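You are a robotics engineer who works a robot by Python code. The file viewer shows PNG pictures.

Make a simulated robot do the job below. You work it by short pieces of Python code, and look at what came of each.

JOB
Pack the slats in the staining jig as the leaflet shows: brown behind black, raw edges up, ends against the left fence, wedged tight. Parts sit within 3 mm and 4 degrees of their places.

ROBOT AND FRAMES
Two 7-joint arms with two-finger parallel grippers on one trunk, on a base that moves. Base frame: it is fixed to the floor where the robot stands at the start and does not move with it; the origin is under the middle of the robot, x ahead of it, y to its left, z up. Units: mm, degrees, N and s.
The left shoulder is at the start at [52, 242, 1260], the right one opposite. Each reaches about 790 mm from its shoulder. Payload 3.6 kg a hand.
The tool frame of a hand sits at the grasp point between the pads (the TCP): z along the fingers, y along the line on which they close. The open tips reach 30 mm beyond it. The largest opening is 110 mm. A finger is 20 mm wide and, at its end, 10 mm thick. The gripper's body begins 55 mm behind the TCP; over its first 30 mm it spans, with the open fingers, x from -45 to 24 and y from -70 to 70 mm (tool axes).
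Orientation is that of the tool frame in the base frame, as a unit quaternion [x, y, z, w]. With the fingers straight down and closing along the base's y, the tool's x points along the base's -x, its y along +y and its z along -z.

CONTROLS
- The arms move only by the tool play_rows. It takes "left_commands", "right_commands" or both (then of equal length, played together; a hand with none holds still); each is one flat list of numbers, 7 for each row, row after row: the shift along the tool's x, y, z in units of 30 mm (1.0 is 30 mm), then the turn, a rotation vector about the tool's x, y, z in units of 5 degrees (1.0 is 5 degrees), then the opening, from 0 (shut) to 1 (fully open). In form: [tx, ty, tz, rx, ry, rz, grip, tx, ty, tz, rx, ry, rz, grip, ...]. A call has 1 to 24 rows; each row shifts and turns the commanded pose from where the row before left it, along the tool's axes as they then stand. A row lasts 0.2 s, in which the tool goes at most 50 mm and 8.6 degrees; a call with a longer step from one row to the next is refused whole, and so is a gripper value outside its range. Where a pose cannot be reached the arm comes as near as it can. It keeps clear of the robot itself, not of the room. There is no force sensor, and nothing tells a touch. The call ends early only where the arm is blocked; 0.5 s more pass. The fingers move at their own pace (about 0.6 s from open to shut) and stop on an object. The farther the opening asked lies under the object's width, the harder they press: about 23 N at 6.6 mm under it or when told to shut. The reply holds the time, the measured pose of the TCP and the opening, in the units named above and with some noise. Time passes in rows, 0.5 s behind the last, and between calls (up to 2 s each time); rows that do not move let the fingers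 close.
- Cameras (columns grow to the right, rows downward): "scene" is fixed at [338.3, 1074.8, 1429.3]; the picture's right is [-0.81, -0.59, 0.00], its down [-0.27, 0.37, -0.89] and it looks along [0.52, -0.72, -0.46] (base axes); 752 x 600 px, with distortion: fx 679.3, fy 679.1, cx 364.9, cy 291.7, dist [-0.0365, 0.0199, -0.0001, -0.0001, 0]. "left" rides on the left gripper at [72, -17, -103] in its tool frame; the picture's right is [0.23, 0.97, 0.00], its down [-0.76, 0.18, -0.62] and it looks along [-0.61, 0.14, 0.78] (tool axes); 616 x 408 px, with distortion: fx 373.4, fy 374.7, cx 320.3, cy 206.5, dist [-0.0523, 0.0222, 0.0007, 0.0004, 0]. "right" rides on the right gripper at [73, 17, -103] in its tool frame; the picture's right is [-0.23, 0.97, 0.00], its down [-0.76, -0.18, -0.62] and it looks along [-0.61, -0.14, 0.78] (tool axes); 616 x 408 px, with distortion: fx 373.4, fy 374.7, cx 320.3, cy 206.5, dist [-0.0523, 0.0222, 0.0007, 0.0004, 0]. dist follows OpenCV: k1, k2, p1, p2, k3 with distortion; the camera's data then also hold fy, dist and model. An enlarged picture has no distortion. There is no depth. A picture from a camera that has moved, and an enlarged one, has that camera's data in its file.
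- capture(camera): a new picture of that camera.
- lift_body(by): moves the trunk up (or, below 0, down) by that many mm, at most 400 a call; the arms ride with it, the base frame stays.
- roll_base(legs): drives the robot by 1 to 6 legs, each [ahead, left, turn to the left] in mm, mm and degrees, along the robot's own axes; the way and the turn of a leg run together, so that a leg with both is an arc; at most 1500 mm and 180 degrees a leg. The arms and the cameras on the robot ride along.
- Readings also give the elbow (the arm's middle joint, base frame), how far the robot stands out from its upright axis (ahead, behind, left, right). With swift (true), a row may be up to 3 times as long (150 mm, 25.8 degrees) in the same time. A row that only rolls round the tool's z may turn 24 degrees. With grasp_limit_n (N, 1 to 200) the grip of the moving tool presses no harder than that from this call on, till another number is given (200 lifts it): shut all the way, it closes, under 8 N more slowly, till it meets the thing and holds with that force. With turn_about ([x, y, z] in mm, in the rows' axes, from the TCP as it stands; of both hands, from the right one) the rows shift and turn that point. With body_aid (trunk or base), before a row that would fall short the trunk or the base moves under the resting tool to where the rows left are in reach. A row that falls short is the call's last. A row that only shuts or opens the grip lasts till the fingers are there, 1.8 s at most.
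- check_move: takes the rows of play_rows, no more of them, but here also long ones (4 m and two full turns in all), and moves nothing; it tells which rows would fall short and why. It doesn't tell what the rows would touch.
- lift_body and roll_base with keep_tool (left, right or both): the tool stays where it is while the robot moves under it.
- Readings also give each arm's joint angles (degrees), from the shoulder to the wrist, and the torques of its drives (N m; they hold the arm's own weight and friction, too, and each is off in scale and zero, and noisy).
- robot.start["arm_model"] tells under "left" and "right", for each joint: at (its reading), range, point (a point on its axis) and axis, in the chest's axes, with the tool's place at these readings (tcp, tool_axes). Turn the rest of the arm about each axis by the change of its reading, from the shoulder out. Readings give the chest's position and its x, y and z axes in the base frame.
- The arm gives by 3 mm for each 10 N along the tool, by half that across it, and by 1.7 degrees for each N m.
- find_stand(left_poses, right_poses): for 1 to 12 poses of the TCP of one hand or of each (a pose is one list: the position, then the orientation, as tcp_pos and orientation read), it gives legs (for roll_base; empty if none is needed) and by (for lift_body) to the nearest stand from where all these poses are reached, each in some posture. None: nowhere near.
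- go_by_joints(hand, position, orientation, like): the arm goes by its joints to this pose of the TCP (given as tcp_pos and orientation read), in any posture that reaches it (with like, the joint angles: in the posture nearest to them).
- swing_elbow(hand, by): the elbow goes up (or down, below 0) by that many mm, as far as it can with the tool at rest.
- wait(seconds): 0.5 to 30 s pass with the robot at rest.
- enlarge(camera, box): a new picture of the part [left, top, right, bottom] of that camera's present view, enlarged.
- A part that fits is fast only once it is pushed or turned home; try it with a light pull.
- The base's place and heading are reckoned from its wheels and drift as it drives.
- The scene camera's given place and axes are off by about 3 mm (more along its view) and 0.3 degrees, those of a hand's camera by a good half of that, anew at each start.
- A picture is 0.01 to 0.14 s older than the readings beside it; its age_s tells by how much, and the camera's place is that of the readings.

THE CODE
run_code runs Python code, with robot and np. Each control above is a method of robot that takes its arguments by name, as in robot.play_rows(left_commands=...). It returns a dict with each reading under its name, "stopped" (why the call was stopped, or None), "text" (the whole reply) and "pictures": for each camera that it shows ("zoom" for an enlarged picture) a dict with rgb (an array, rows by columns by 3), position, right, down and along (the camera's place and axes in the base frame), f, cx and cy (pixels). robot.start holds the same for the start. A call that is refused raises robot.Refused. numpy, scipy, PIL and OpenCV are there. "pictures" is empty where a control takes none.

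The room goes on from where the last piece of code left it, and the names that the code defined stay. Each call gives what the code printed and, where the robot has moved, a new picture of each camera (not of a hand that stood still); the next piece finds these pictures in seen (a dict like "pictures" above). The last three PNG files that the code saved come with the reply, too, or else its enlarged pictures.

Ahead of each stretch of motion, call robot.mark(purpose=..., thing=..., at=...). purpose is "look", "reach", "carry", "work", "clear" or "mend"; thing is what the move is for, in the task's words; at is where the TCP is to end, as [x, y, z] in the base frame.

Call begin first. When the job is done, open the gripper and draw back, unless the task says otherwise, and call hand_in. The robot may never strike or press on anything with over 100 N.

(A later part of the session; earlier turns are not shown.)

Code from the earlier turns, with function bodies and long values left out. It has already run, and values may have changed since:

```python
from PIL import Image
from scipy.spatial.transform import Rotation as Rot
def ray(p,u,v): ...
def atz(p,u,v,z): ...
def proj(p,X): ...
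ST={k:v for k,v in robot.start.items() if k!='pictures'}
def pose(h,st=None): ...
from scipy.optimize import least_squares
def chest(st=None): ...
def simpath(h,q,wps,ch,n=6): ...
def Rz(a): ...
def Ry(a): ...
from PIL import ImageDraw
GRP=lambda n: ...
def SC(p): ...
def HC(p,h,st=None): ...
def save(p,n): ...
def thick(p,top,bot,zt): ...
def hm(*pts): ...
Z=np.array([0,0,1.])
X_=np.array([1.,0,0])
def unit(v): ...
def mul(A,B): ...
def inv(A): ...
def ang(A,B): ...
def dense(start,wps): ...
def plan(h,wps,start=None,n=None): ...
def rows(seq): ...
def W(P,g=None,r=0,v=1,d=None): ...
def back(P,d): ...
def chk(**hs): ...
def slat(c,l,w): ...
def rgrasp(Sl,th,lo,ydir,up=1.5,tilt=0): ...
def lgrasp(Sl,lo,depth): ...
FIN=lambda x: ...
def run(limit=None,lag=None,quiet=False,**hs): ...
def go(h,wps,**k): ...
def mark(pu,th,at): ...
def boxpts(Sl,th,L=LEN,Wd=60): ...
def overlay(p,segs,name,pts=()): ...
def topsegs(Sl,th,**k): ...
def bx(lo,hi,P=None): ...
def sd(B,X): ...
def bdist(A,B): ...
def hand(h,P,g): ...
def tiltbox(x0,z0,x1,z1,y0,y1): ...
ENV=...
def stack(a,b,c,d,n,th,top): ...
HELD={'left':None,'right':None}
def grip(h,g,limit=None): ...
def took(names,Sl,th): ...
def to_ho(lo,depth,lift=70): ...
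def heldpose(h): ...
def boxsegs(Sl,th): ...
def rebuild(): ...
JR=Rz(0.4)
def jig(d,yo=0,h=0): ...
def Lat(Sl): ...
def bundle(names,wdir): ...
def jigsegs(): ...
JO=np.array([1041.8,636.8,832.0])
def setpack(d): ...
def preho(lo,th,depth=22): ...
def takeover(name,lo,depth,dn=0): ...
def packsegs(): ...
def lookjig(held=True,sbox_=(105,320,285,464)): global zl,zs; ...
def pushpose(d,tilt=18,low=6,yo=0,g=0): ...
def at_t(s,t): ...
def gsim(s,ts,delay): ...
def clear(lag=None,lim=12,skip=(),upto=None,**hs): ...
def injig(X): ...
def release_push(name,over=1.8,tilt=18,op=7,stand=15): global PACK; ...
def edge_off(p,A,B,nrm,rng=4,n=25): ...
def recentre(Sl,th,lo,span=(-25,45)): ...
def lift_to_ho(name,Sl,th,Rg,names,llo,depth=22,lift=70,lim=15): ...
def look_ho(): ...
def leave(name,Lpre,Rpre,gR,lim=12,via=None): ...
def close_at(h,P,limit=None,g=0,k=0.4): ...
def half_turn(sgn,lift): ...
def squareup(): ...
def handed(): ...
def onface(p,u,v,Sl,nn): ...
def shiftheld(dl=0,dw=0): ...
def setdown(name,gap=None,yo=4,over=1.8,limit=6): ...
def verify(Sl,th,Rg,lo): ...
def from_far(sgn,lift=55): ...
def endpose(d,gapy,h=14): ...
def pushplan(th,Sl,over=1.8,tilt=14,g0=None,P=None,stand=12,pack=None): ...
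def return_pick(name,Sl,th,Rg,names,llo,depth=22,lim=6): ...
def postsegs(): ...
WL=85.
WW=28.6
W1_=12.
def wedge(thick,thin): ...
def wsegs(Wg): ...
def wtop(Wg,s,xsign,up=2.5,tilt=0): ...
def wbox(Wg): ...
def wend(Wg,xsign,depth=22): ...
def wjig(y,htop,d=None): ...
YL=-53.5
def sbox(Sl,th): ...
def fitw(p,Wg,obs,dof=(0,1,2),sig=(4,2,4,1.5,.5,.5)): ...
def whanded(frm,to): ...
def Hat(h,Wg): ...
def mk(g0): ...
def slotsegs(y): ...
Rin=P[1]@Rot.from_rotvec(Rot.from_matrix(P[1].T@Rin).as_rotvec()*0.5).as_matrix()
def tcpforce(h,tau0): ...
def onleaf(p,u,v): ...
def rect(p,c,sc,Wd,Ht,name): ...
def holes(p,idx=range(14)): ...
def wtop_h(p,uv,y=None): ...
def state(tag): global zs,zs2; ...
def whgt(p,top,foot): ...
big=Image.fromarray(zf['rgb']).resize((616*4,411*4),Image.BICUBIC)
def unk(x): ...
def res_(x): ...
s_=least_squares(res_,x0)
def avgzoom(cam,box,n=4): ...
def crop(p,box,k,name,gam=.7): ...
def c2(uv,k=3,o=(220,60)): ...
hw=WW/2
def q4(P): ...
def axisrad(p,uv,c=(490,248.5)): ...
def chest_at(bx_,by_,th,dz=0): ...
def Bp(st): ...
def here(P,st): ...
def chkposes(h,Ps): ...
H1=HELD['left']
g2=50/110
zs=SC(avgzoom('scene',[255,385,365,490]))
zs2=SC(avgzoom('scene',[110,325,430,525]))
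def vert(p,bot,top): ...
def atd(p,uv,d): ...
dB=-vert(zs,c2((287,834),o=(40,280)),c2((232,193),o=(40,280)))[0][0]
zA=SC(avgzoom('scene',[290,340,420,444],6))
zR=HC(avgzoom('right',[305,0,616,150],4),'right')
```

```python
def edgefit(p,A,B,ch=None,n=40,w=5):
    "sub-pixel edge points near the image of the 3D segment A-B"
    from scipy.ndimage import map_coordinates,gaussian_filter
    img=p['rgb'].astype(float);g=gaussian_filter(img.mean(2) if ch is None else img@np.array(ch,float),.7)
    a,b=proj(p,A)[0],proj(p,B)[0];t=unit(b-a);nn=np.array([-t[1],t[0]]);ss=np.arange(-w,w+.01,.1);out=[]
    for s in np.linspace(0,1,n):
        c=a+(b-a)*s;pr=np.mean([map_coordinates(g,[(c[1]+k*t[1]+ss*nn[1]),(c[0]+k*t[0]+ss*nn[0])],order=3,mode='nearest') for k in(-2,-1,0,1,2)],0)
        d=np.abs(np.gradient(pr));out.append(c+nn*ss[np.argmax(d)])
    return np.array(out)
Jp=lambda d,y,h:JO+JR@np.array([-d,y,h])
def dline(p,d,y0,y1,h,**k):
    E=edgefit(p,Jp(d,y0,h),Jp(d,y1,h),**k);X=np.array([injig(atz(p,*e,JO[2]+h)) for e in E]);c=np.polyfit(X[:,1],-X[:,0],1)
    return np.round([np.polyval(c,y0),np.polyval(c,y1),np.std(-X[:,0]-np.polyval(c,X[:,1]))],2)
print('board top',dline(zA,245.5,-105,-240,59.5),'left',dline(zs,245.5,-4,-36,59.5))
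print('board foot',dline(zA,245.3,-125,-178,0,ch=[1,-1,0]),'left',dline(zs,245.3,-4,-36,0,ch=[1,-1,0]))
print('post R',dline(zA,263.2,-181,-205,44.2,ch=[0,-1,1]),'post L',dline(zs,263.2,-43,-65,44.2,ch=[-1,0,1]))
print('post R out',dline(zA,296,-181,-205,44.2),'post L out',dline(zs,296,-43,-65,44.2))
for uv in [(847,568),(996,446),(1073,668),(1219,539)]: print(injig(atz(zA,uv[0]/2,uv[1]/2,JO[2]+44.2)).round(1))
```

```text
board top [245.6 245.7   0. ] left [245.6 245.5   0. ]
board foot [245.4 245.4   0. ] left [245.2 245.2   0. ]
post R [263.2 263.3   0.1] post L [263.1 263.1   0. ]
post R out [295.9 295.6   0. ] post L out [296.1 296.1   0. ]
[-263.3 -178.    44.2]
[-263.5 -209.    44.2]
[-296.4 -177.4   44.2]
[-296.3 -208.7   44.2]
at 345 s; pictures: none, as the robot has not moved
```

```python
from scipy.ndimage import map_coordinates,gaussian_filter
G4=gaussian_filter(np.asarray(big,float).mean(2),1.5)
def segs_(x):
    PKf,L_,HB,yr,yl,h,w,t,dp,hp,wp,do,dc,hc,wo,dw,tg=x
    ts=(PKf-3*tg)/14;S=[]
    def add(A,B,a=.12,b=.88): A,B=np.array(A,float),np.array(B,float);S.append((A+(B-A)*a,A+(B-A)*b))
    for d in [0,tg,tg+8*ts,2*tg+8*ts,PKf-tg,PKf]+[tg+k*ts for k in(2,4,6)]+[2*tg+k*ts for k in(10,12)]: add((d,-L_,0),(d,-L_,HB))
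    add((0,-L_,0),(PKf,-L_,0),.02,.98);add((0,-L_,HB),(PKf,-L_,HB),.02,.98)
    for d in(tg,tg+4*ts,tg+8*ts,2*tg+8*ts): add((d,-L_,HB),(d,0,HB),.03,.55 if d<20 else .8 if d<100 else .97)
    add((PKf,-L_,HB),(PKf,0,HB),.01,.12);add((PKf,-L_,HB),(PKf,0,HB),.38,.66);add((PKf,-L_,HB),(PKf,0,HB),.93,.99)
    add((PKf,-L_,0),(PKf,0,0),.01,.12);add((PKf,-L_,0),(PKf,0,0),.46,.66)
    add((PKf,0,0),(PKf,0,HB),.3,.95);add((110,0,HB),(190,0,HB))
    for y in(yr,yl):
        add((do,y-wo/2,0),(do,y+wo/2,0));add((do,y-wo/2,0),(dc,y-wo/2,0));add((do,y-wo/2,0),(do,y-wo/2,hc));add((do,y+wo/2,0),(do,y+wo/2,hc));add((dc,y-wo/2,0),(dc,y-wo/2,hc))
        add((do,y-wo/2,hc),(dc,y-wo/2,hc));add((do,y-wp/2,hp),(do,y+wp/2,hp));add((do,y-wp/2,hp),(dp,y-wp/2,hp));add((do,y+wp/2,hp),(dp,y+wp/2,hp));add((dp,y-wp/2,hp),(dp,y+wp/2,hp))
        add((dw,y-w/2,h),(dw+t,y-w/2,h));add((dw+t,y-w/2,h),(dw+t,y+w/2,h));add((dw,y-w/2,h),(dw,y+w/2,h),.1,.6);add((dw,y-w/2,h),(dw,y-w/2,h-38))
        for k in(1,-1): add((dw+t,y+k*w/2,h),(dw+t-.1565*45,y+k*w/2,h-45))
    return S
def pj(P,X):
    q=np.c_[np.atleast_2d(X)/100,np.ones(len(np.atleast_2d(X)))]@P.T;return q[:,:2]/q[:,2:]*1000
xg=np.array([245.6,244.5,59.7,-192.6,-52.4,98.5,28.8,24.8,263.5,45,31.5,296,252,39.5,41.4,245.6,10.]);xp=s_.x[:11].copy()
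sig=np.array([.01,.01,.01,9,9,9,9,9,9,9,9,9,9,9,9,9,9]);xg0=xg.copy()
for it,wd in enumerate((9,7,5,4,4)):
    P=np.r_[xp,1].reshape(3,4);M=[]
    for A,B in segs_(xg):
        a,b=pj(P,A)[0],pj(P,B)[0];t=unit(b-a);nn=np.array([-t[1],t[0]]);ss=np.arange(-wd,wd+.01,.1);pts=[]
        for s in(.15,.5,.85):
            c=a+(b-a)*s;ln=np.linalg.norm(b-a)*.15
            pr=np.mean([map_coordinates(G4,[c[1]-.5+k*t[1]+ss*nn[1],c[0]-.5+k*t[0]+ss*nn[0]],order=1,mode='nearest') for k in np.linspace(-ln,ln,9)],0)
            pts.append(c+nn*ss[np.argmin(pr)])
        M.append(pts)
    def f_(x):
        P=np.r_[x[:11],1].reshape(3,4);o=[]
        for (A,B),pts in zip(segs_(x[11:]),M):
            a,b=pj(P,A)[0],pj(P,B)[0];t=unit(b-a);o+=[(p_-a)@[-t[1],t[0]] for p_ in pts]
        return np.r_[o,(x[11:]-xg0)/sig]
    s2=least_squares(f_,np.r_[xp,xg],loss='soft_l1');xp,xg=s2.x[:11],s2.x[11:]
C_=np.linalg.inv(s2.jac.T@s2.jac)*np.mean(s2.fun**2)
for n,v,e in zip('PK L HB yr yl h w t dp hp wp do dc hc wo dw tg'.split(),xg,np.sqrt(np.diag(C_))[11:]): print(n,round(v,2),round(e,2),end=' | ')
print('rms',np.sqrt(np.mean(s2.fun**2)))
im=big.copy();d_=ImageDraw.Draw(im);P=np.r_[xp,1].reshape(3,4)
for A,B in segs_(xg): d_.line([tuple(pj(P,A)[0]),tuple(pj(P,B)[0])],fill=(255,0,0),width=1)
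im.crop((1080,400,2160,1450)).save('a.png')
```

```text
PK 245.6 0.01 | L 244.5 0.01 | HB 59.7 0.01 | yr -192.41 0.14 | yl -52.45 0.2 | h 98.74 0.24 | w 28.88 0.13 | t 25.55 0.12 | dp 262.39 0.18 | hp 44.65 0.11 | wp 32.5 0.11 | do 295.56 0.17 | dc 250.7 0.19 | hc 39.07 0.14 | wo 41.35 0.13 | dw 246.1 0.25 | tg 9.49 0.1 | rms 0.6967223432345611
at 345 s; pictures: a.png
```

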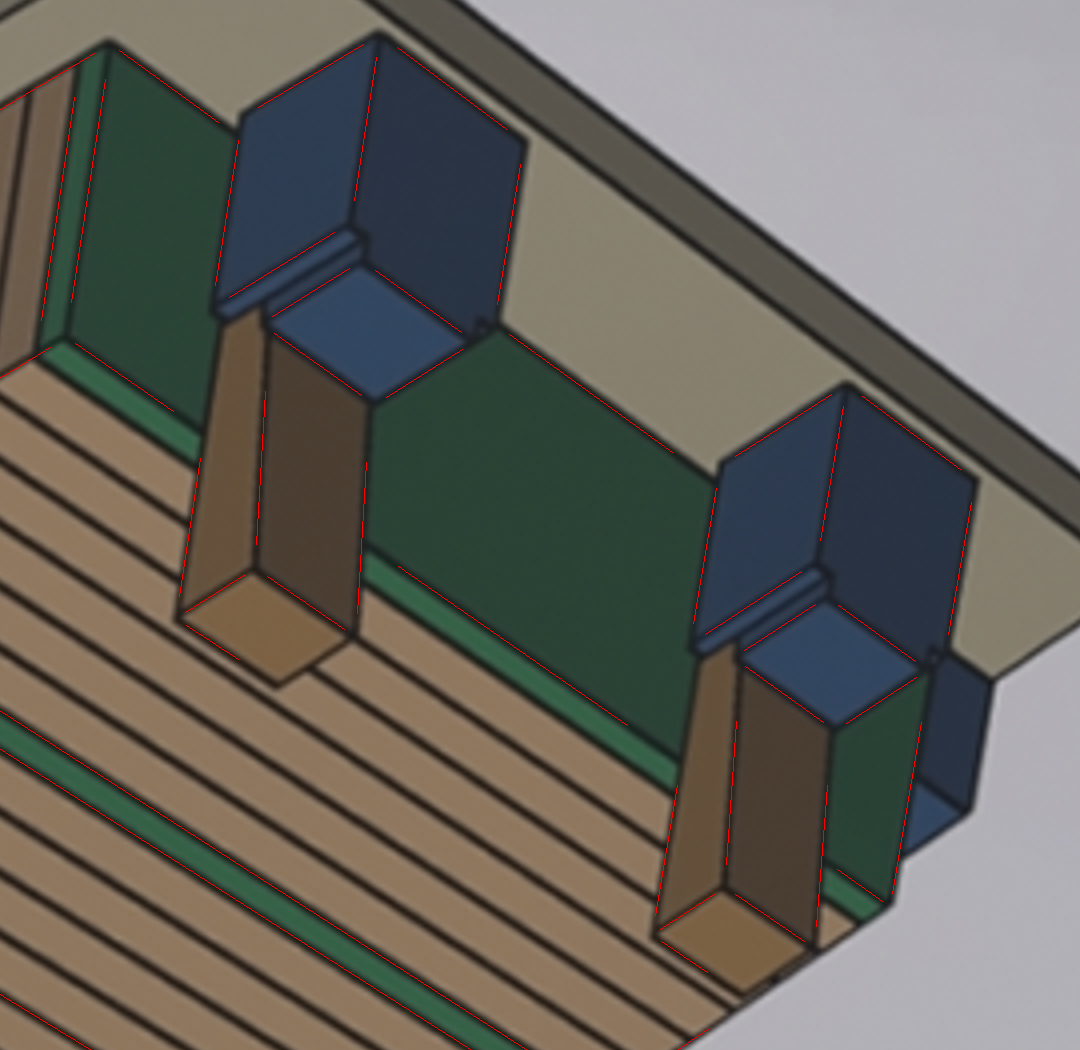

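```python
zb=SC(avgzoom('scene',[100,360,200,440]))
WG1=(JO+JR@np.array([-245.55,-54.5,93.4]),wjig(0,0)[1]);ENV['wedge1']=wbox(WG1)
print('wedge now',WG1[0],'last held est',mul((np.array([784.1,579.9,933.3]),Rin),H1[0])[0])
G1=(np.array([782.5,581.5,WG1[0][2]-43+30]),Rin)
sq_=plan('left',[W(G1,d=[0,25,95],g=g2,r=45),W(G1,d=[0,0,55],g=g2,r=12,v=.7),W(G1,g=g2,v=.45)])
clear(left=sq_);print(robot.check_move(left_commands=rows(sq_))['text'])
# nudge pose: closing along x, tip leading by 8 degrees
rel1=mul(inv(G1),(np.array([796.3,581.5,WG1[0][2]]),np.stack([np.cross(Z,-X_),Z,-X_],1)))
Rn=JR@Ry(8)@Rz(-90)@Rin
print(Rn.round(2),rel1[0])
tipc=rel1[0]+rel1[1]@np.array([0,-WL,W1_/2]);print('tip centre in tool',tipc)
def nudge_pose(dd,y=-122,h=49):
    "leading edge of the wedge's tip at depth dd (positive: into the pack)"
    side=np.sign((Rn.T@-X_)[1]);e=tipc+np.array([0,side*WW/2,0]);return (Jp(dd,y,h)-Rn@e,Rn)
N0=nudge_pose(-6);print(N0[0])
Ps=[(G1[0]+[0,0,95],Rin),G1,(G1[0]+[0,0,75],Rin),(N0[0]+[0,0,30],Rn),N0,nudge_pose(6)]
print(chkposes('left',Ps))
q=simpath('left',np.array(ST['left_joint angles']),[(n,)+P for n,P in zip('above grip lift over behind push'.split(),Ps)],chest(),n=12)
```

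```text
wedge now [796.6 580.6 925.4] last held est [795.3 580.  927.9]
rows 13 near: {'l.tip+1/pack': (3.3, 14.0), 'l.tip-1/pack': (3.3, 14.0), 'l.tip+1/postL': (7.5, 15.0), 'l.tip-1/postL': (7.5, 15.0), 'l.tip-1/wedge1': (8.3, 12.0), 'l.fing-1/wedge1': (9.7, 13.5), 'l.tip+1/wedge1': (11.7, 13.5), 'l.fing+1/wedge1': (11.7, 13.5)}
every row is in reach
[[-0.   1.  -0.1]
 [ 1.   0.  -0. ]
 [-0.  -0.1 -1. ]] [-13.8  -0.1 -13. ]
tip centre in tool [-7.6  0.  72. ]
[1072.8  522.9  950.3]
every row is in reach
above      [  52.   84.  -61.  139.  109. -102.   87.] err 0.0 elbow [ 593.  799. 1231.]
grip       [ 41.  78. -68. 131.  88. -88.  81.] err 0.0 elbow [ 603.  791. 1193.]
lift       [ 50.  83. -62. 138. 104. -99.  85.] err 0.0 elbow [ 595.  797. 1224.]
over       [  72.   24.  -56.   51.  107. -127.  -24.] err 0.0 elbow [ 819.  595. 1162.]
behind     [  70.   22.  -56.   47.  102. -122.  -29.] err 0.0 elbow [ 817.  588. 1150.]
push       [  68.   25.  -56.   54.  104. -124.  -25.] err 0.0 elbow [ 809.  602. 1144.]
at 345 s; pictures: scene, 690_zoom.png, 691_zoom.png, 692_zoom.png
```

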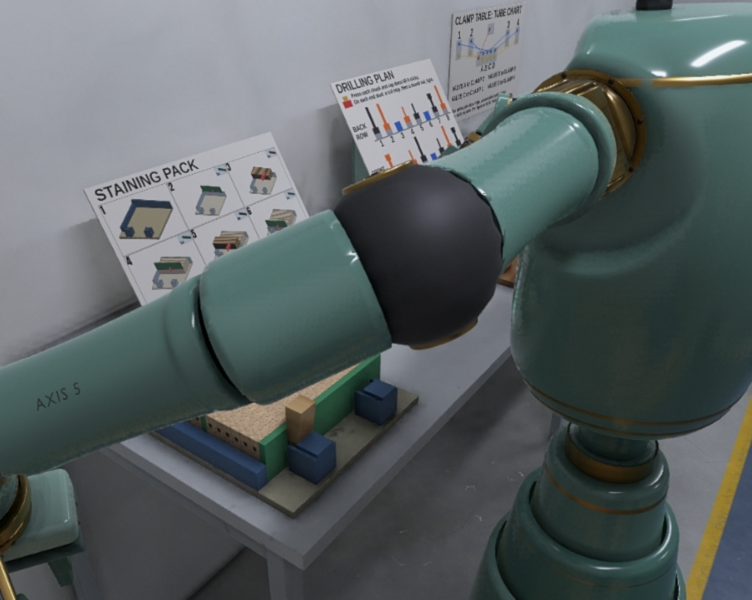

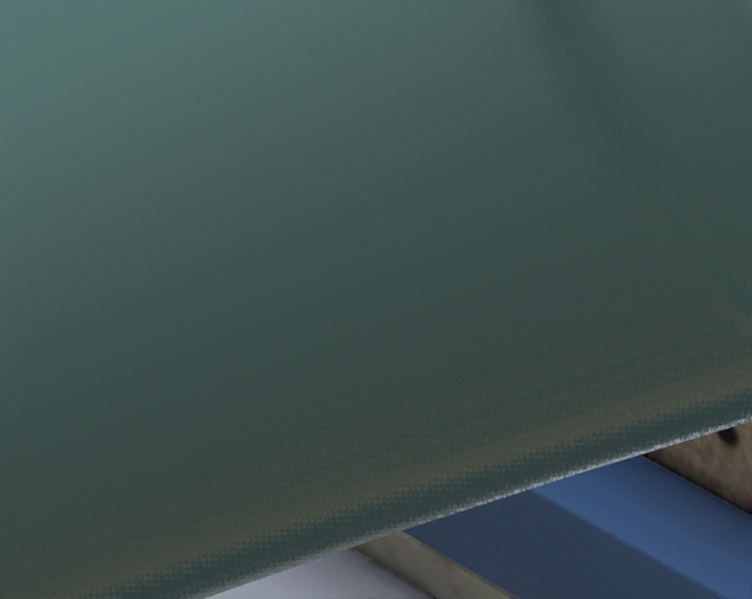

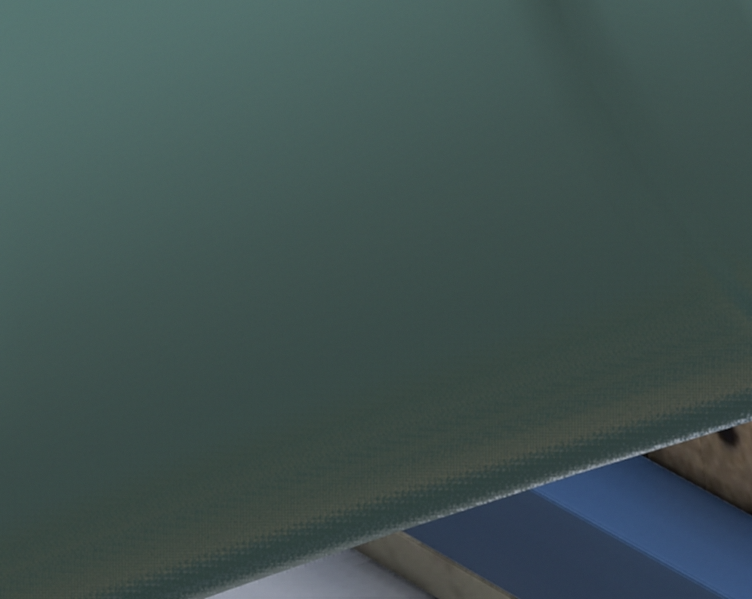

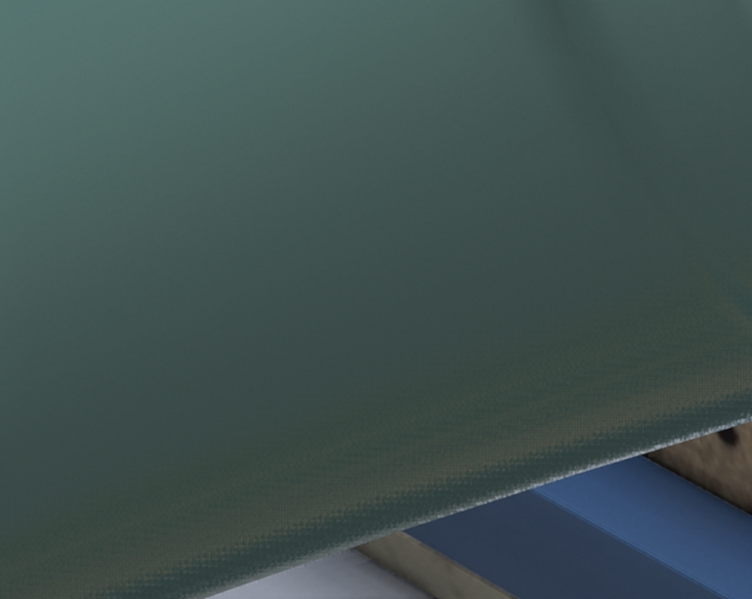

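```python
G1=(np.array([782.0,581.0,913.5]),Rin)
sq_=plan('left',[W(G1,d=[0,25,95],g=g2,r=45),W(G1,d=[0,0,55],g=g2,r=12,v=.7),W(G1,g=g2,v=.45)])
mark('mend','wedge',G1[0])
run(left=sq_)
zs=SC(avgzoom('scene',[255,385,365,490],2));Image.fromarray(zs['rgb']).save('a.png')
```

```text
left 13 rows [781.8 582.2 914.6] err [-0.2  1.2  1.1] ang 0.41 gap 50.1 q [37, 78, -62, 132, 89, -90, 81] elb [599, 790, 1190]
at 348 s; pictures: scene, left, a.png
```

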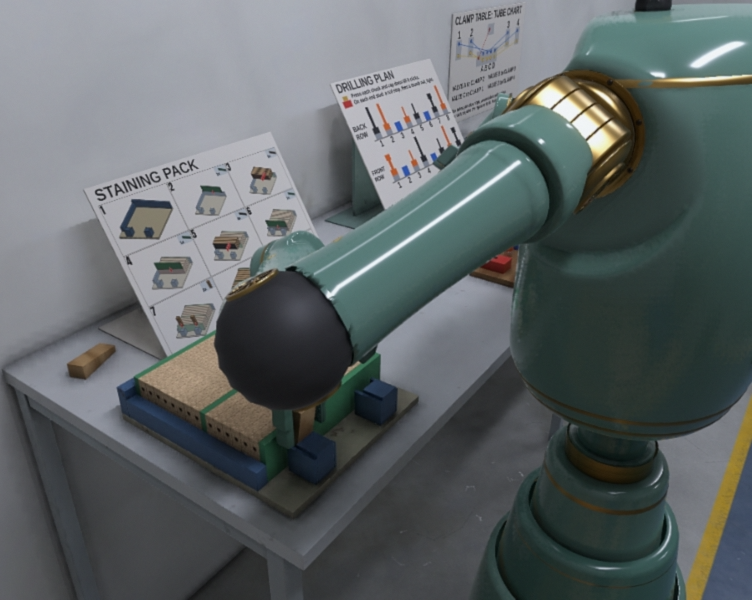

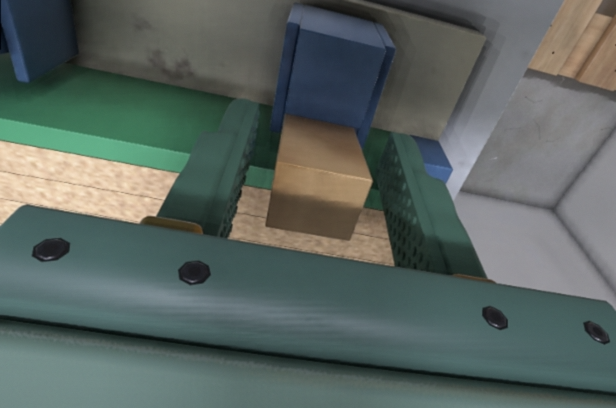

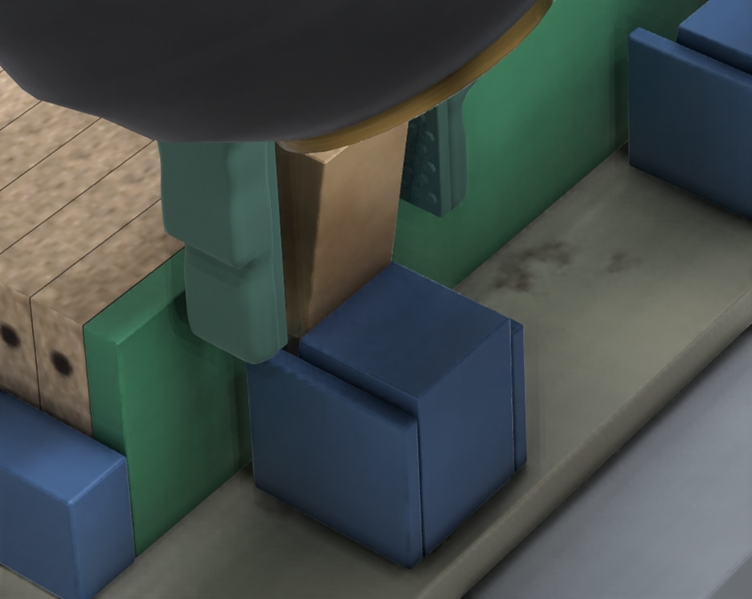

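```python
H0=holes(SC(avgzoom('scene',[110,345,310,505])));print(H0.round(2))
mark('mend','wedge',G1[0]);grip('left',0)
PG1=pose('left')
rel1=mul(inv(PG1),(np.array([796.2,PG1[0][1],925.8]),PG1[1]@Rin.T@np.stack([np.cross(Z,-X_),Z,-X_],1)));HELD['left']=(rel1,'w',WW);ENV.pop('wedge1')
tipc=rel1[0]+rel1[1]@np.array([0,-WL,W1_/2]);print(tipc)
N0=nudge_pose(-7,h=49.5)
sq_=plan('left',[W(PG1,d=[-1,0,45],r=12,v=.6),W(PG1,d=[5,0,80],r=20),W(N0,d=[-12,0,32],r=18),W(N0,v=.4)])
clear(left=sq_,lim=15);print(robot.check_move(left_commands=rows(sq_))['text'])
```

```text
[[ 16.7  32.   47.5  62.9  78.3  93.7 109.1 124.5 149.9 165.3 180.8 196.2 211.6 227.1]
 [ -1.3  -1.8  -2.2  -1.4  -1.4  -1.4  -1.8  -1.6  -1.4  -1.4  -1.4  -1.4  -1.7  -1.7]]
left gap 28.6 [781.9 582.1 915. ]
[-8.1  0.  74.2]
rows 16 near: {'l.load/postL': (-19.9, 2.0), 'l.load/pack': (-1.7, 3.0), 'l.tip+1/pack': (4.0, 0.0), 'l.tip-1/pack': (4.0, 0.0), 'l.load/backf': (4.7, 18.0), 'l.tip+1/postL': (8.5, 0.0), 'l.tip-1/postL': (8.5, 0.0), 'l.load/jig': (9.8, 0.0)}
every row is in reach
at 349 s; pictures: scene, left, 702_zoom.png, 703_zoom.png, 704_zoom.png
```

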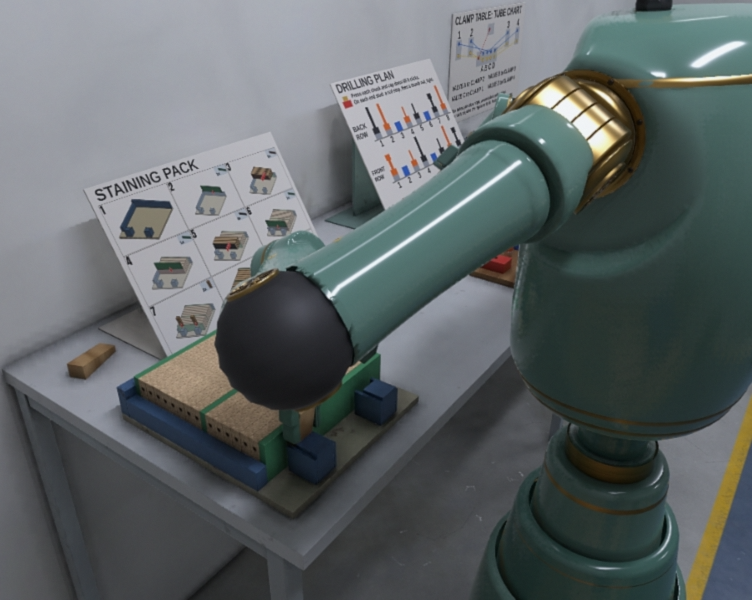

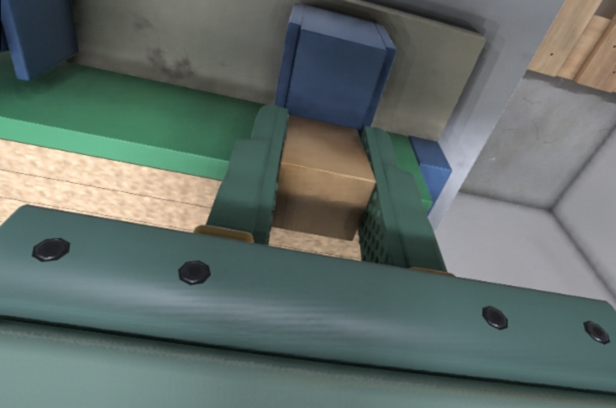

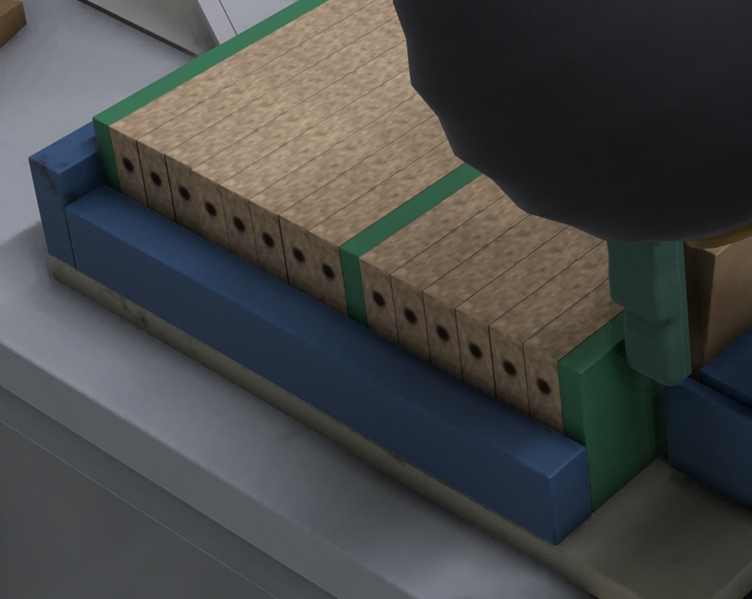

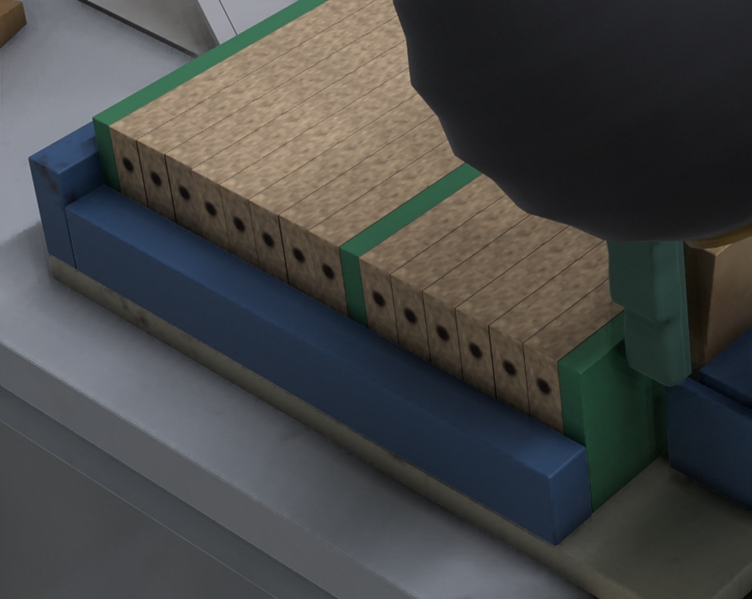

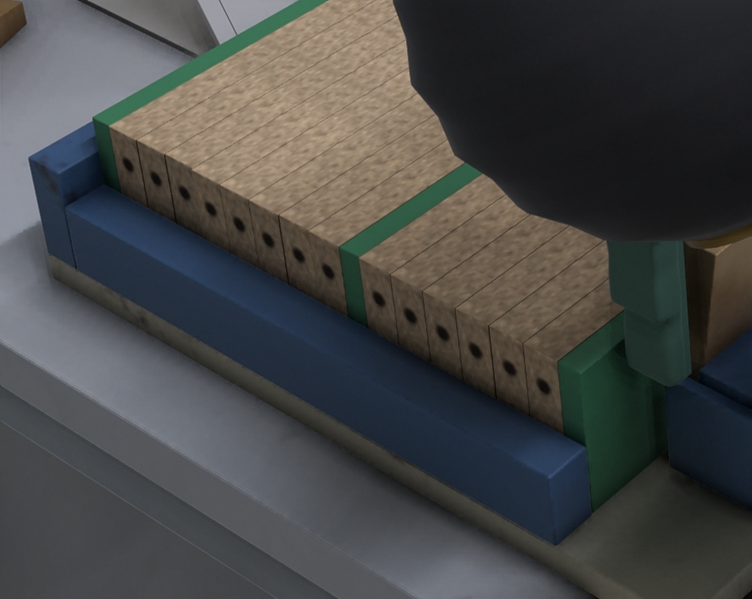

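```python
sq_=plan('left',[W(PG1,d=[-2,0,50],r=12,v=.6),W(PG1,d=[-2,0,92],r=20),W(N0,d=[2,0,38],r=20),W(N0,v=.4)])
for s in sq_:
    Wh=mul(s[:2],rel1);e=[injig(Wh[0]+Wh[1]@np.array([a*hw,-WL,n])) for a in(1,-1) for n in(0,W1_)]
    print(np.round([min(-x[0] for x in e),max(-x[0] for x in e),min(x[2] for x in e)],1),end=' ')
clear(left=sq_,lim=15)
mark('mend','pack',N0[0]);run(left=sq_)
zl=HC(avgzoom('left',[170,0,470,200],2),'left')
overlay(zl,wsegs(heldpose('left'))+[(Jp(0,-60,59.7),Jp(0,-200,59.7)),(Jp(10,-60,59.7),Jp(10,-200,59.7)),(Jp(0,-60,44),Jp(0,-200,44)),(Jp(-16,-60,44),Jp(-16,-200,44))],'a.png')
Image.fromarray(zl['rgb']).save('b.png')
```

```text
[246.3 258.4   8.8] [246.9 259.1  25.9] [248.  260.2  53.2] [244.8 257.5  93.6] [217.6 234.1  98.9] [190.8 210.7  97.2] [164.4 187.4  95.6] [138.4 164.   94. ] [112.8 140.6  92.4] [ 87.6 117.   90.9] [62.8 93.2 89.4] [38.4 69.2 87.9] [14.2 44.9 86.5] [-9.6 20.3 85.1] [-31.4  -2.7  80.3] [-36.1  -7.8  60.1] [-35.3  -7.   45.5] rows 16 near: {'l.load/postL': (-20.2, 2.0), 'l.load/pack': (-0.3, 0.0), 'l.tip+1/pack': (4.0, 0.0), 'l.tip-1/pack': (4.0, 0.0), 'l.load/backf': (4.8, 18.0), 'l.tip+1/postL': (8.5, 0.0), 'l.tip-1/postL': (8.5, 0.0), 'l.load/jig': (9.8, 0.0)}
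left 16 rows [1075.8  521.7  951.9] err [ 1.7 -1.7 -1. ] ang 0.40 gap 28.6 q [68, 20, -47, 47, 97, -127, -28] elb [818, 579, 1139]
at 353 s; pictures: scene, left, a.png, b.png
```

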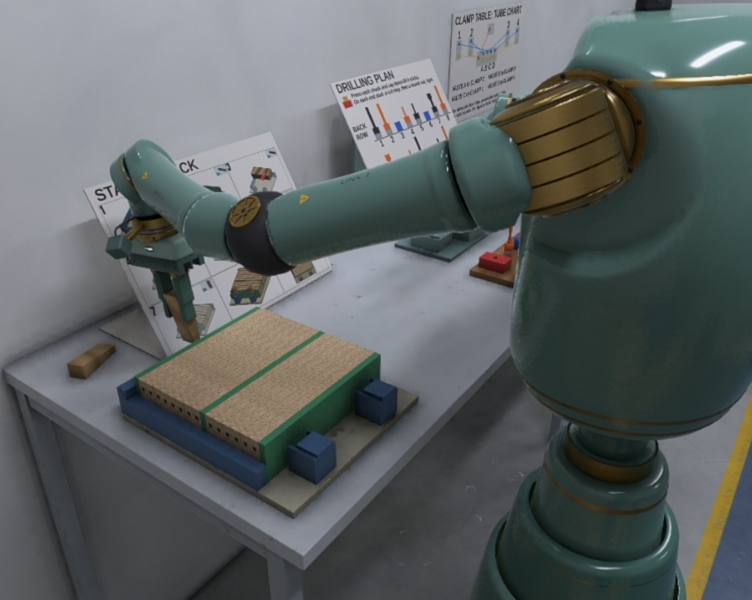

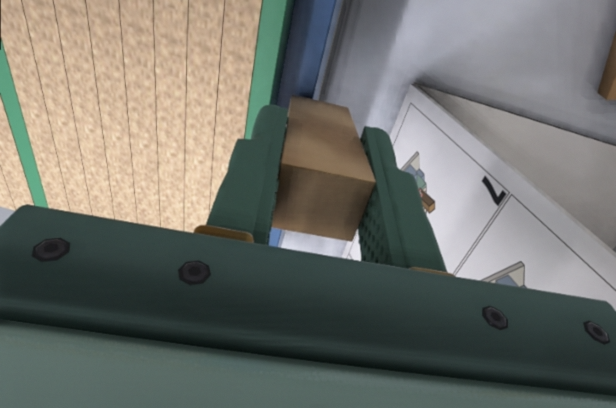

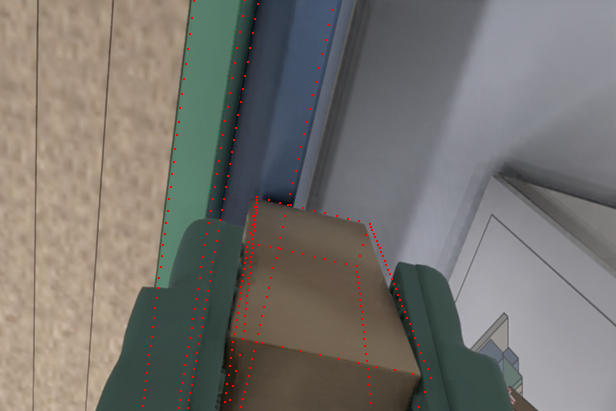

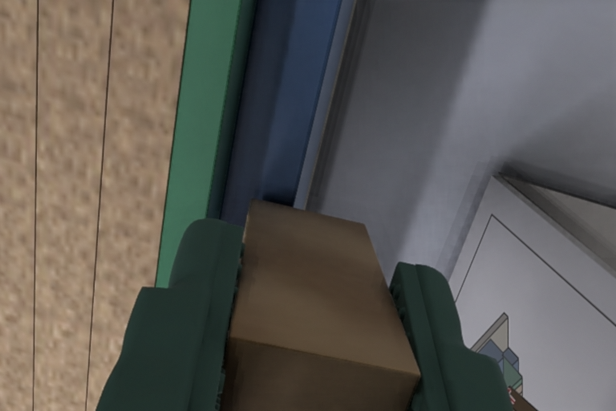

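```python
def packstate(tag=''):
    global zs,zs2,zA
    zs2=SC(avgzoom('scene',[110,345,310,505],2));zs=SC(avgzoom('scene',[255,385,365,490],2));zA=SC(avgzoom('scene',[290,340,420,444],2))
    H=holes(zs2)
    with np.printoptions(precision=2):
        print(tag,'holes moved',H[0]-H0[0])
        for nm,p_,y0,y1,h,k in(('top L',zs,-4,-36,59.5,{}),('top R',zA,-105,-240,59.5,{}),('foot L',zs,-4,-36,0,dict(ch=[1,-1,0])),('foot R',zA,-125,-178,0,dict(ch=[1,-1,0]))):
            print(nm,dline(p_,245.5+max(0,np.nan_to_num(H[0][-1]-H0[0][-1])),y0,y1,h,**k),end=' ')
    print()
packstate('before')
tauN=np.array(ST['left_joint torques']);PN=pose('left')
N1=(PN[0]+[-11.5,0,2.5],PN[1])
mark('mend','pack',N1[0]);run(left=plan('left',[W(N1,v=.07)]))
packstate('after');print(tcpforce('left',tauN))
Image.fromarray(zs2['rgb']).save('a.png')
Image.fromarray(avgzoom('left',[170,0,470,200],1)['rgb']).save('b.png')
```

```text
before holes moved [-0.01  0.03  0.03 -0.01 -0.   -0.01 -0.    0.   -0.    0.02  0.02 -0.01  0.02  0.04]
top L [245.62 245.61   0.02] top R [245.58 245.66   0.03] foot L [245.22 245.29   0.03] foot R [245.38 245.5    0.05] 
left 4 rows [1064.1  521.8  956. ] err [-0.2  0.1  1.6] ang 1.19 gap 28.6 q [66, 24, -47, 56, 100, -129, -23] elb [806, 597, 1132]
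after holes moved [0.08 0.08 0.1  0.06 0.07 0.05 0.05 0.07 0.06 0.08 0.07 0.07 0.05 0.08]
top L [245.65 245.66   0.02] top R [245.62 245.67   0.03] foot L [245.24 245.34   0.03] foot R [245.41 245.56   0.06] 
[-10.7   0.4   1.9]
at 354 s; pictures: scene, left, a.png, b.png
```

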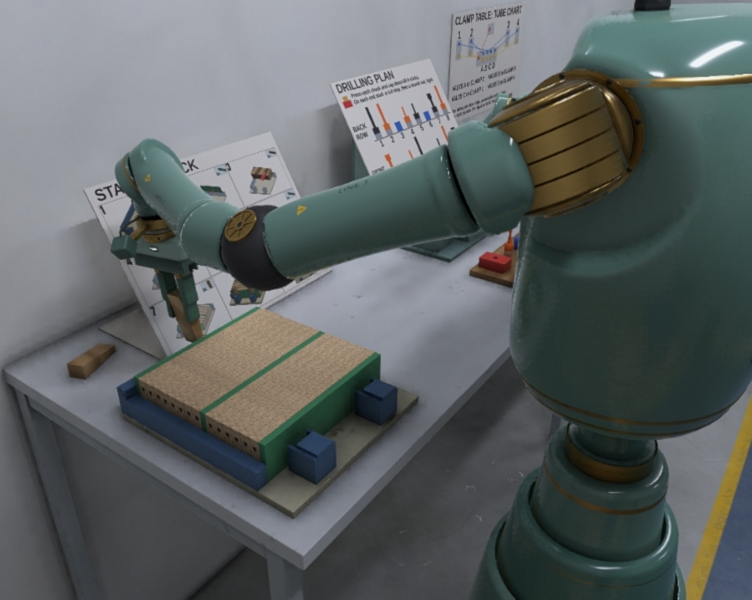

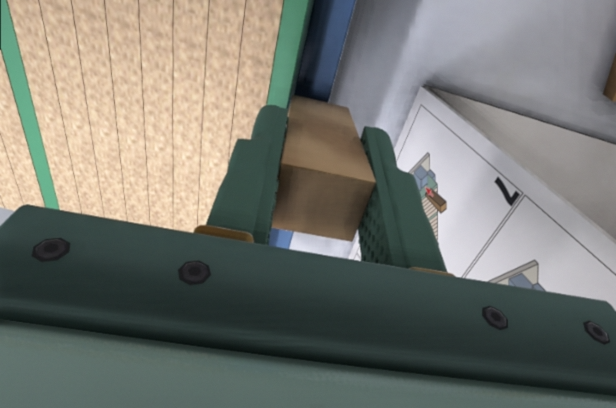

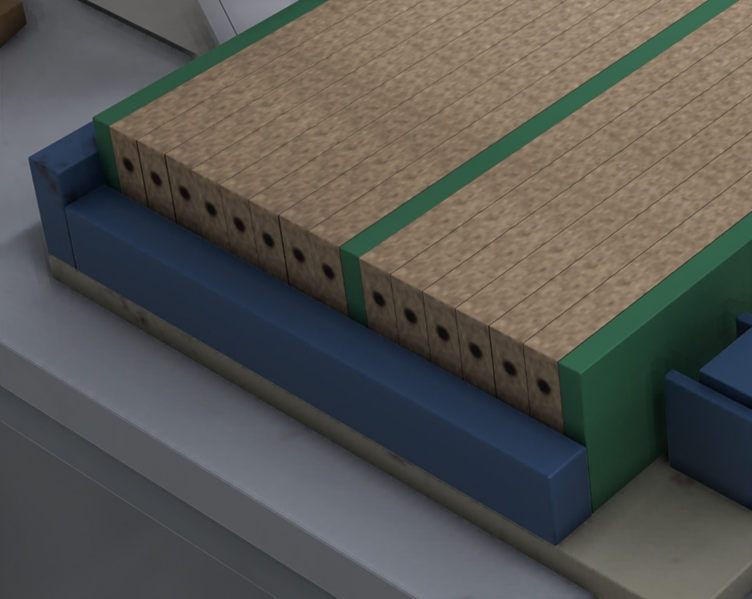

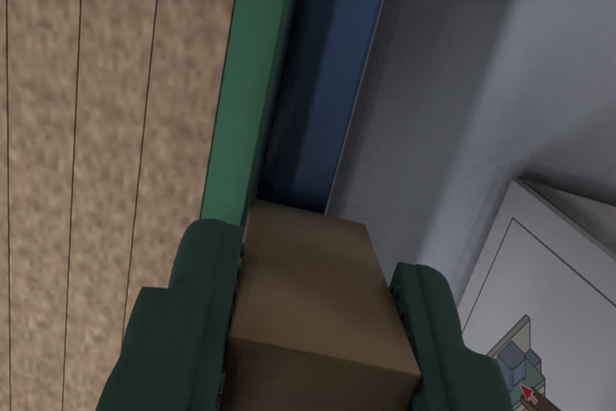

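```python
PN=pose('left');N2=(PN[0]+[-2.0,0,-0.5],PN[1])
mark('mend','pack',N2[0]);run(left=plan('left',[W(N2,v=.025)]))
packstate('after');print(tcpforce('left',tauN))
Image.fromarray(zs2['rgb']).save('a.png')
Image.fromarray(avgzoom('left',[170,0,470,200],1)['rgb']).save('b.png')
```

```text
left 2 rows [1062.6  520.2  955.4] err [ 0.5 -1.6 -0.1] ang 0.11 gap 28.7 q [65, 24, -47, 57, 100, -129, -23] elb [805, 601, 1132]
after holes moved [1.98 2.01 2.01 2.02 1.99 2.   2.01 2.03 2.04 2.03 2.02 2.04 2.07 2.08]
top L [247.8  247.78   0.02] top R [247.66 247.62   0.03] foot L [246.87 247.01   0.04] foot R [246.94 247.1    0.16] 
[-11.8   0.1   0.8]
at 354 s; pictures: scene, a.png, b.png
```

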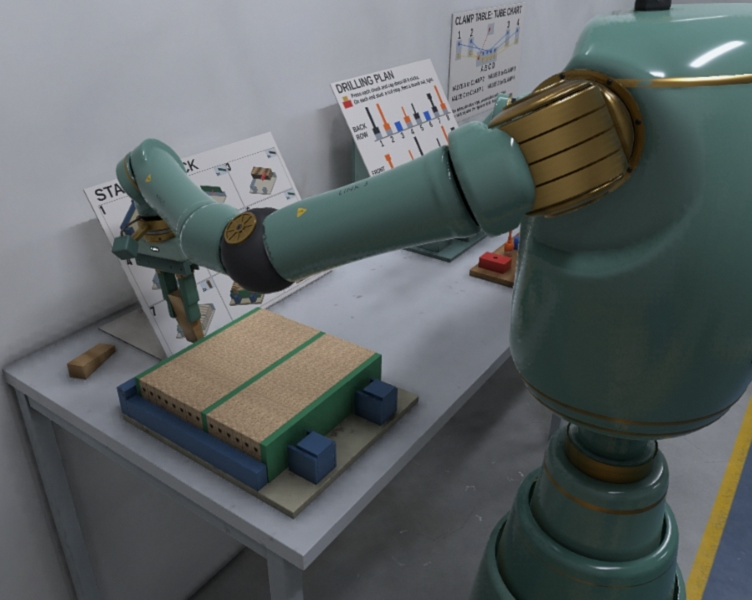

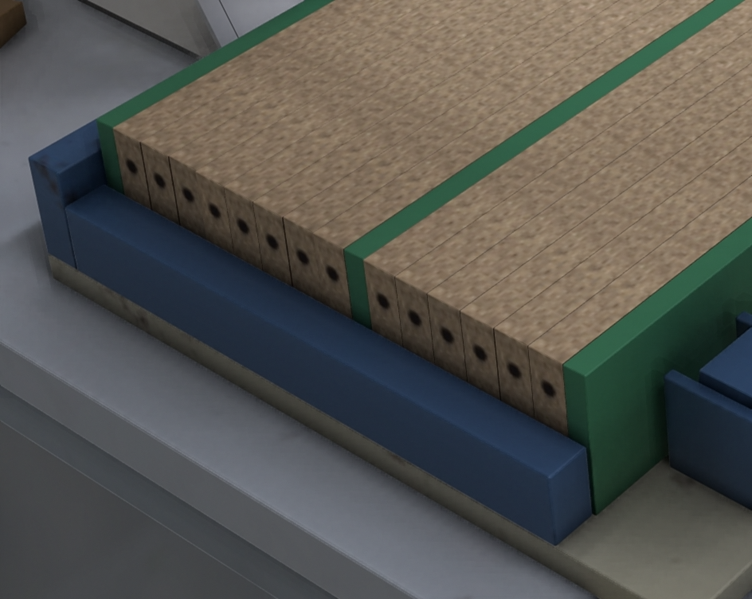

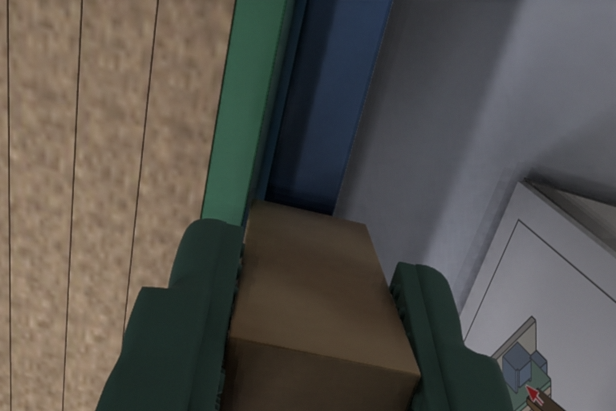

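```python
ENV['pack']=(ENV['pack'][0]+[-2,0,0],)+ENV['pack'][1:]
PN=pose('left');HV=(PG1[0]+[-5.5,0,44],Rin)
sq_=plan('left',[W(PN,d=[7,0,8],r=4,v=.5),W(PN,d=[7,0,42],r=18),W(HV,d=[-2,0,48],r=22),W(HV,v=.4)])
for s in sq_:
    Wh=mul(s[:2],rel1);e=[injig(Wh[0]+Wh[1]@np.array([a*hw,-WL,n])) for a in(1,-1) for n in(0,W1_)]
    print(np.round([min(-x[0] for x in e),max(-x[0] for x in e),min(x[2] for x in e)],1),end=' ')
m=clear(left=sq_,lim=15)
mark('mend','wedge',HV[0]);run(left=sq_)
packstate('free')
zl=HC(avgzoom('left',[210,0,450,160],2),'left')
overlay(zl,wsegs(heldpose('left'))+slotsegs(YL),'a.png')
Image.fromarray(zl['rgb']).save('b.png');Image.fromarray(zs['rgb']).save('c.png')
print(injig(heldpose('left')[0]))
```

```text
[-25.4   3.   48.1] [-32.4  -4.   63.2] [-20.2   9.1  90.3] [ 3.7 34.  91.4] [27.8 58.6 92.2] [52.2 83.  93.1] [ 77.  107.1  94. ] [102.1 130.9  94.9] [127.6 154.6  95.9] [153.5 178.2  96.9] [179.9 201.7  98. ] [206.6 225.2  99. ] [233.7 248.7 100. ] [252.  264.3  86.2] [252.  264.2  67.5] [251.4 263.6  52.9] rows 15 near: {'l.load/pack': (-1.1, 0.0), 'l.load/backf': (5.1, 0.0), 'l.load/postL': (9.1, 17.0)}
left 15 rows [774.3 583.8 963.9] err [-2.1  1.7  4.9] ang 1.22 gap 28.6 q [43, 83, -60, 137, 100, -96, 83] elb [590, 798, 1215]
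free holes moved [1.62 1.67 1.7  1.69 1.73 1.78 1.8  1.82 1.84 1.86 1.87 1.86 1.88 1.9 ]
top L [247.52 247.23   0.04] top R [247.4  247.37   0.03] foot L [247.08 247.13   0.04] foot R [247.16 247.18   0.05] 
[-253.4  -51.3  142.5]
at 358 s; pictures: scene, left, a.png, b.png, c.png
```

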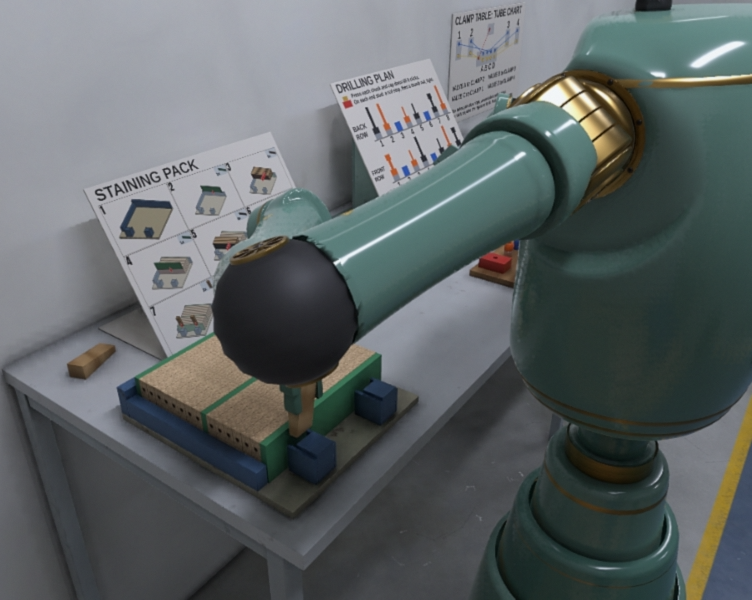

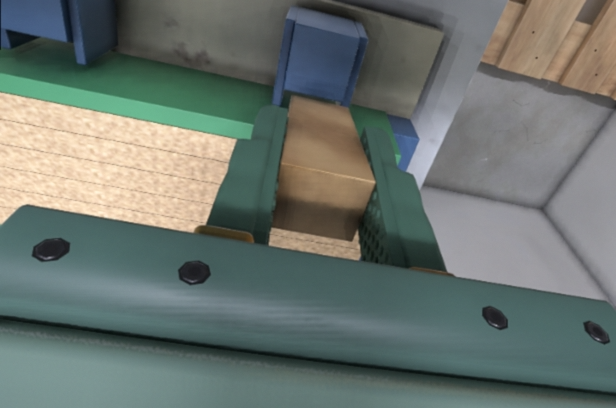

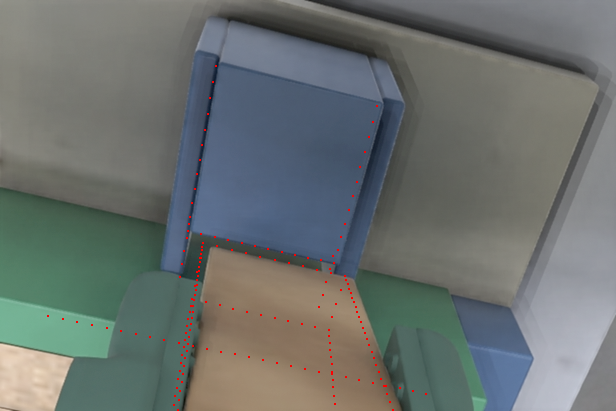

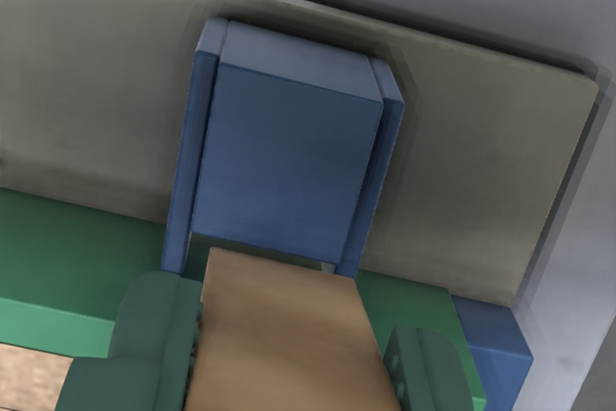

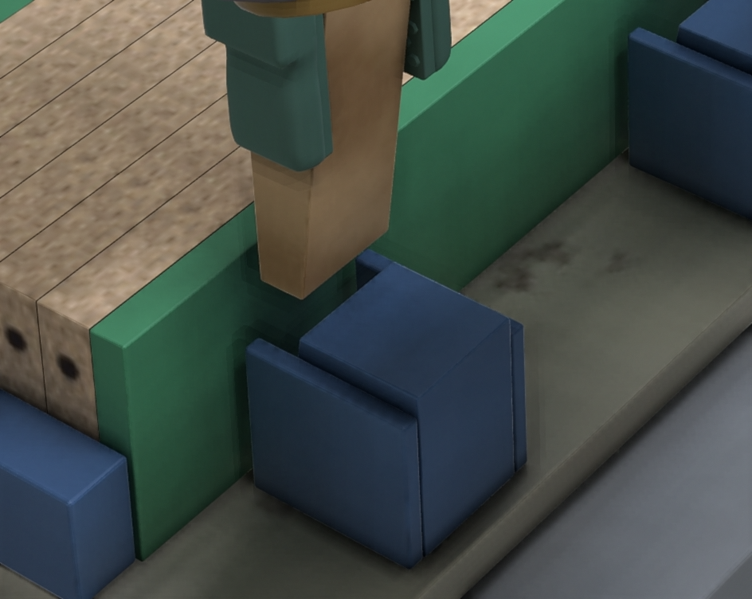

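```python
def tri2(p1,uv1,p2,uv2):
    (o1,d1),(o2,d2)=ray(p1,*uv1),ray(p2,*uv2);t=np.linalg.lstsq(np.c_[d1,-d2],o2-o1,rcond=None)[0];a,b=o1+t[0]*d1,o2+t[1]*d2
    return injig((a+b)/2).round(1),round(float(np.linalg.norm(a-b)),1)
print('tip left',tri2(zs,(300,300),zl,(355,279)),'tip right',tri2(zs,(388,230),zl,(211,247)))
print('post left',tri2(zs,(299,340),zl,(338,263)),'post right',tri2(zs,(394,260),zl,(191,231)))
Wh=heldpose('left');print('model',[injig(Wh[0]+Wh[1]@np.array([a*hw,-WL,W1_])).round(1) for a in(1,-1)])
print(Rot.from_matrix(pose('left')[1]@Rin.T).as_rotvec(degrees=True).round(2))
```

```text
tip left (array([-266.9,  -34.9,   58.5]), 0.5) tip right (array([-267. ,  -64. ,   58.4]), 0.2)
post left (array([-264.1,  -36.9,   44.7]), 0.7) post right (array([-264.6,  -68.4,   45.9]), 0.3)
model [array([-267.3,  -65.7,   57.8]), array([-266.9,  -37.1,   57.7])]
[-0.2  1.2 -0.3]
at 358 s; pictures: none, as the robot has not moved
```

```python
Rw=Rz(0.3)@Rin
I1=(np.array([780.0,581.0,926.5]),Rw)
sq_=plan('left',[W((np.array([778.0,581.0,958.]),Rw),r=3,v=.2),W((np.array([778.3,581.0,944.]),Rw),r=3,v=.25),W(I1,v=.25)])
mark('mend','wedge',I1[0]);run(left=sq_)
packstate('in');crop(zs,(220,0,540,420),2,'a.png')
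```

```text
left 4 rows [780.2 582.5 927.1] err [0.2 1.5 0.6] ang 0.22 gap 28.6 q [39, 79, -62, 133, 90, -91, 82] elb [601, 794, 1198]
in holes moved [1.6  1.65 1.7  1.69 1.73 1.77 1.8  1.82 1.82 1.86 1.85 1.84 1.84 1.82]
top L [247.42 247.19   0.22] top R [247.29 247.39   0.12] foot L [247.01 247.05   0.03] foot R [247.14 247.12   0.04]
at 359 s; pictures: scene, left, a.png
```

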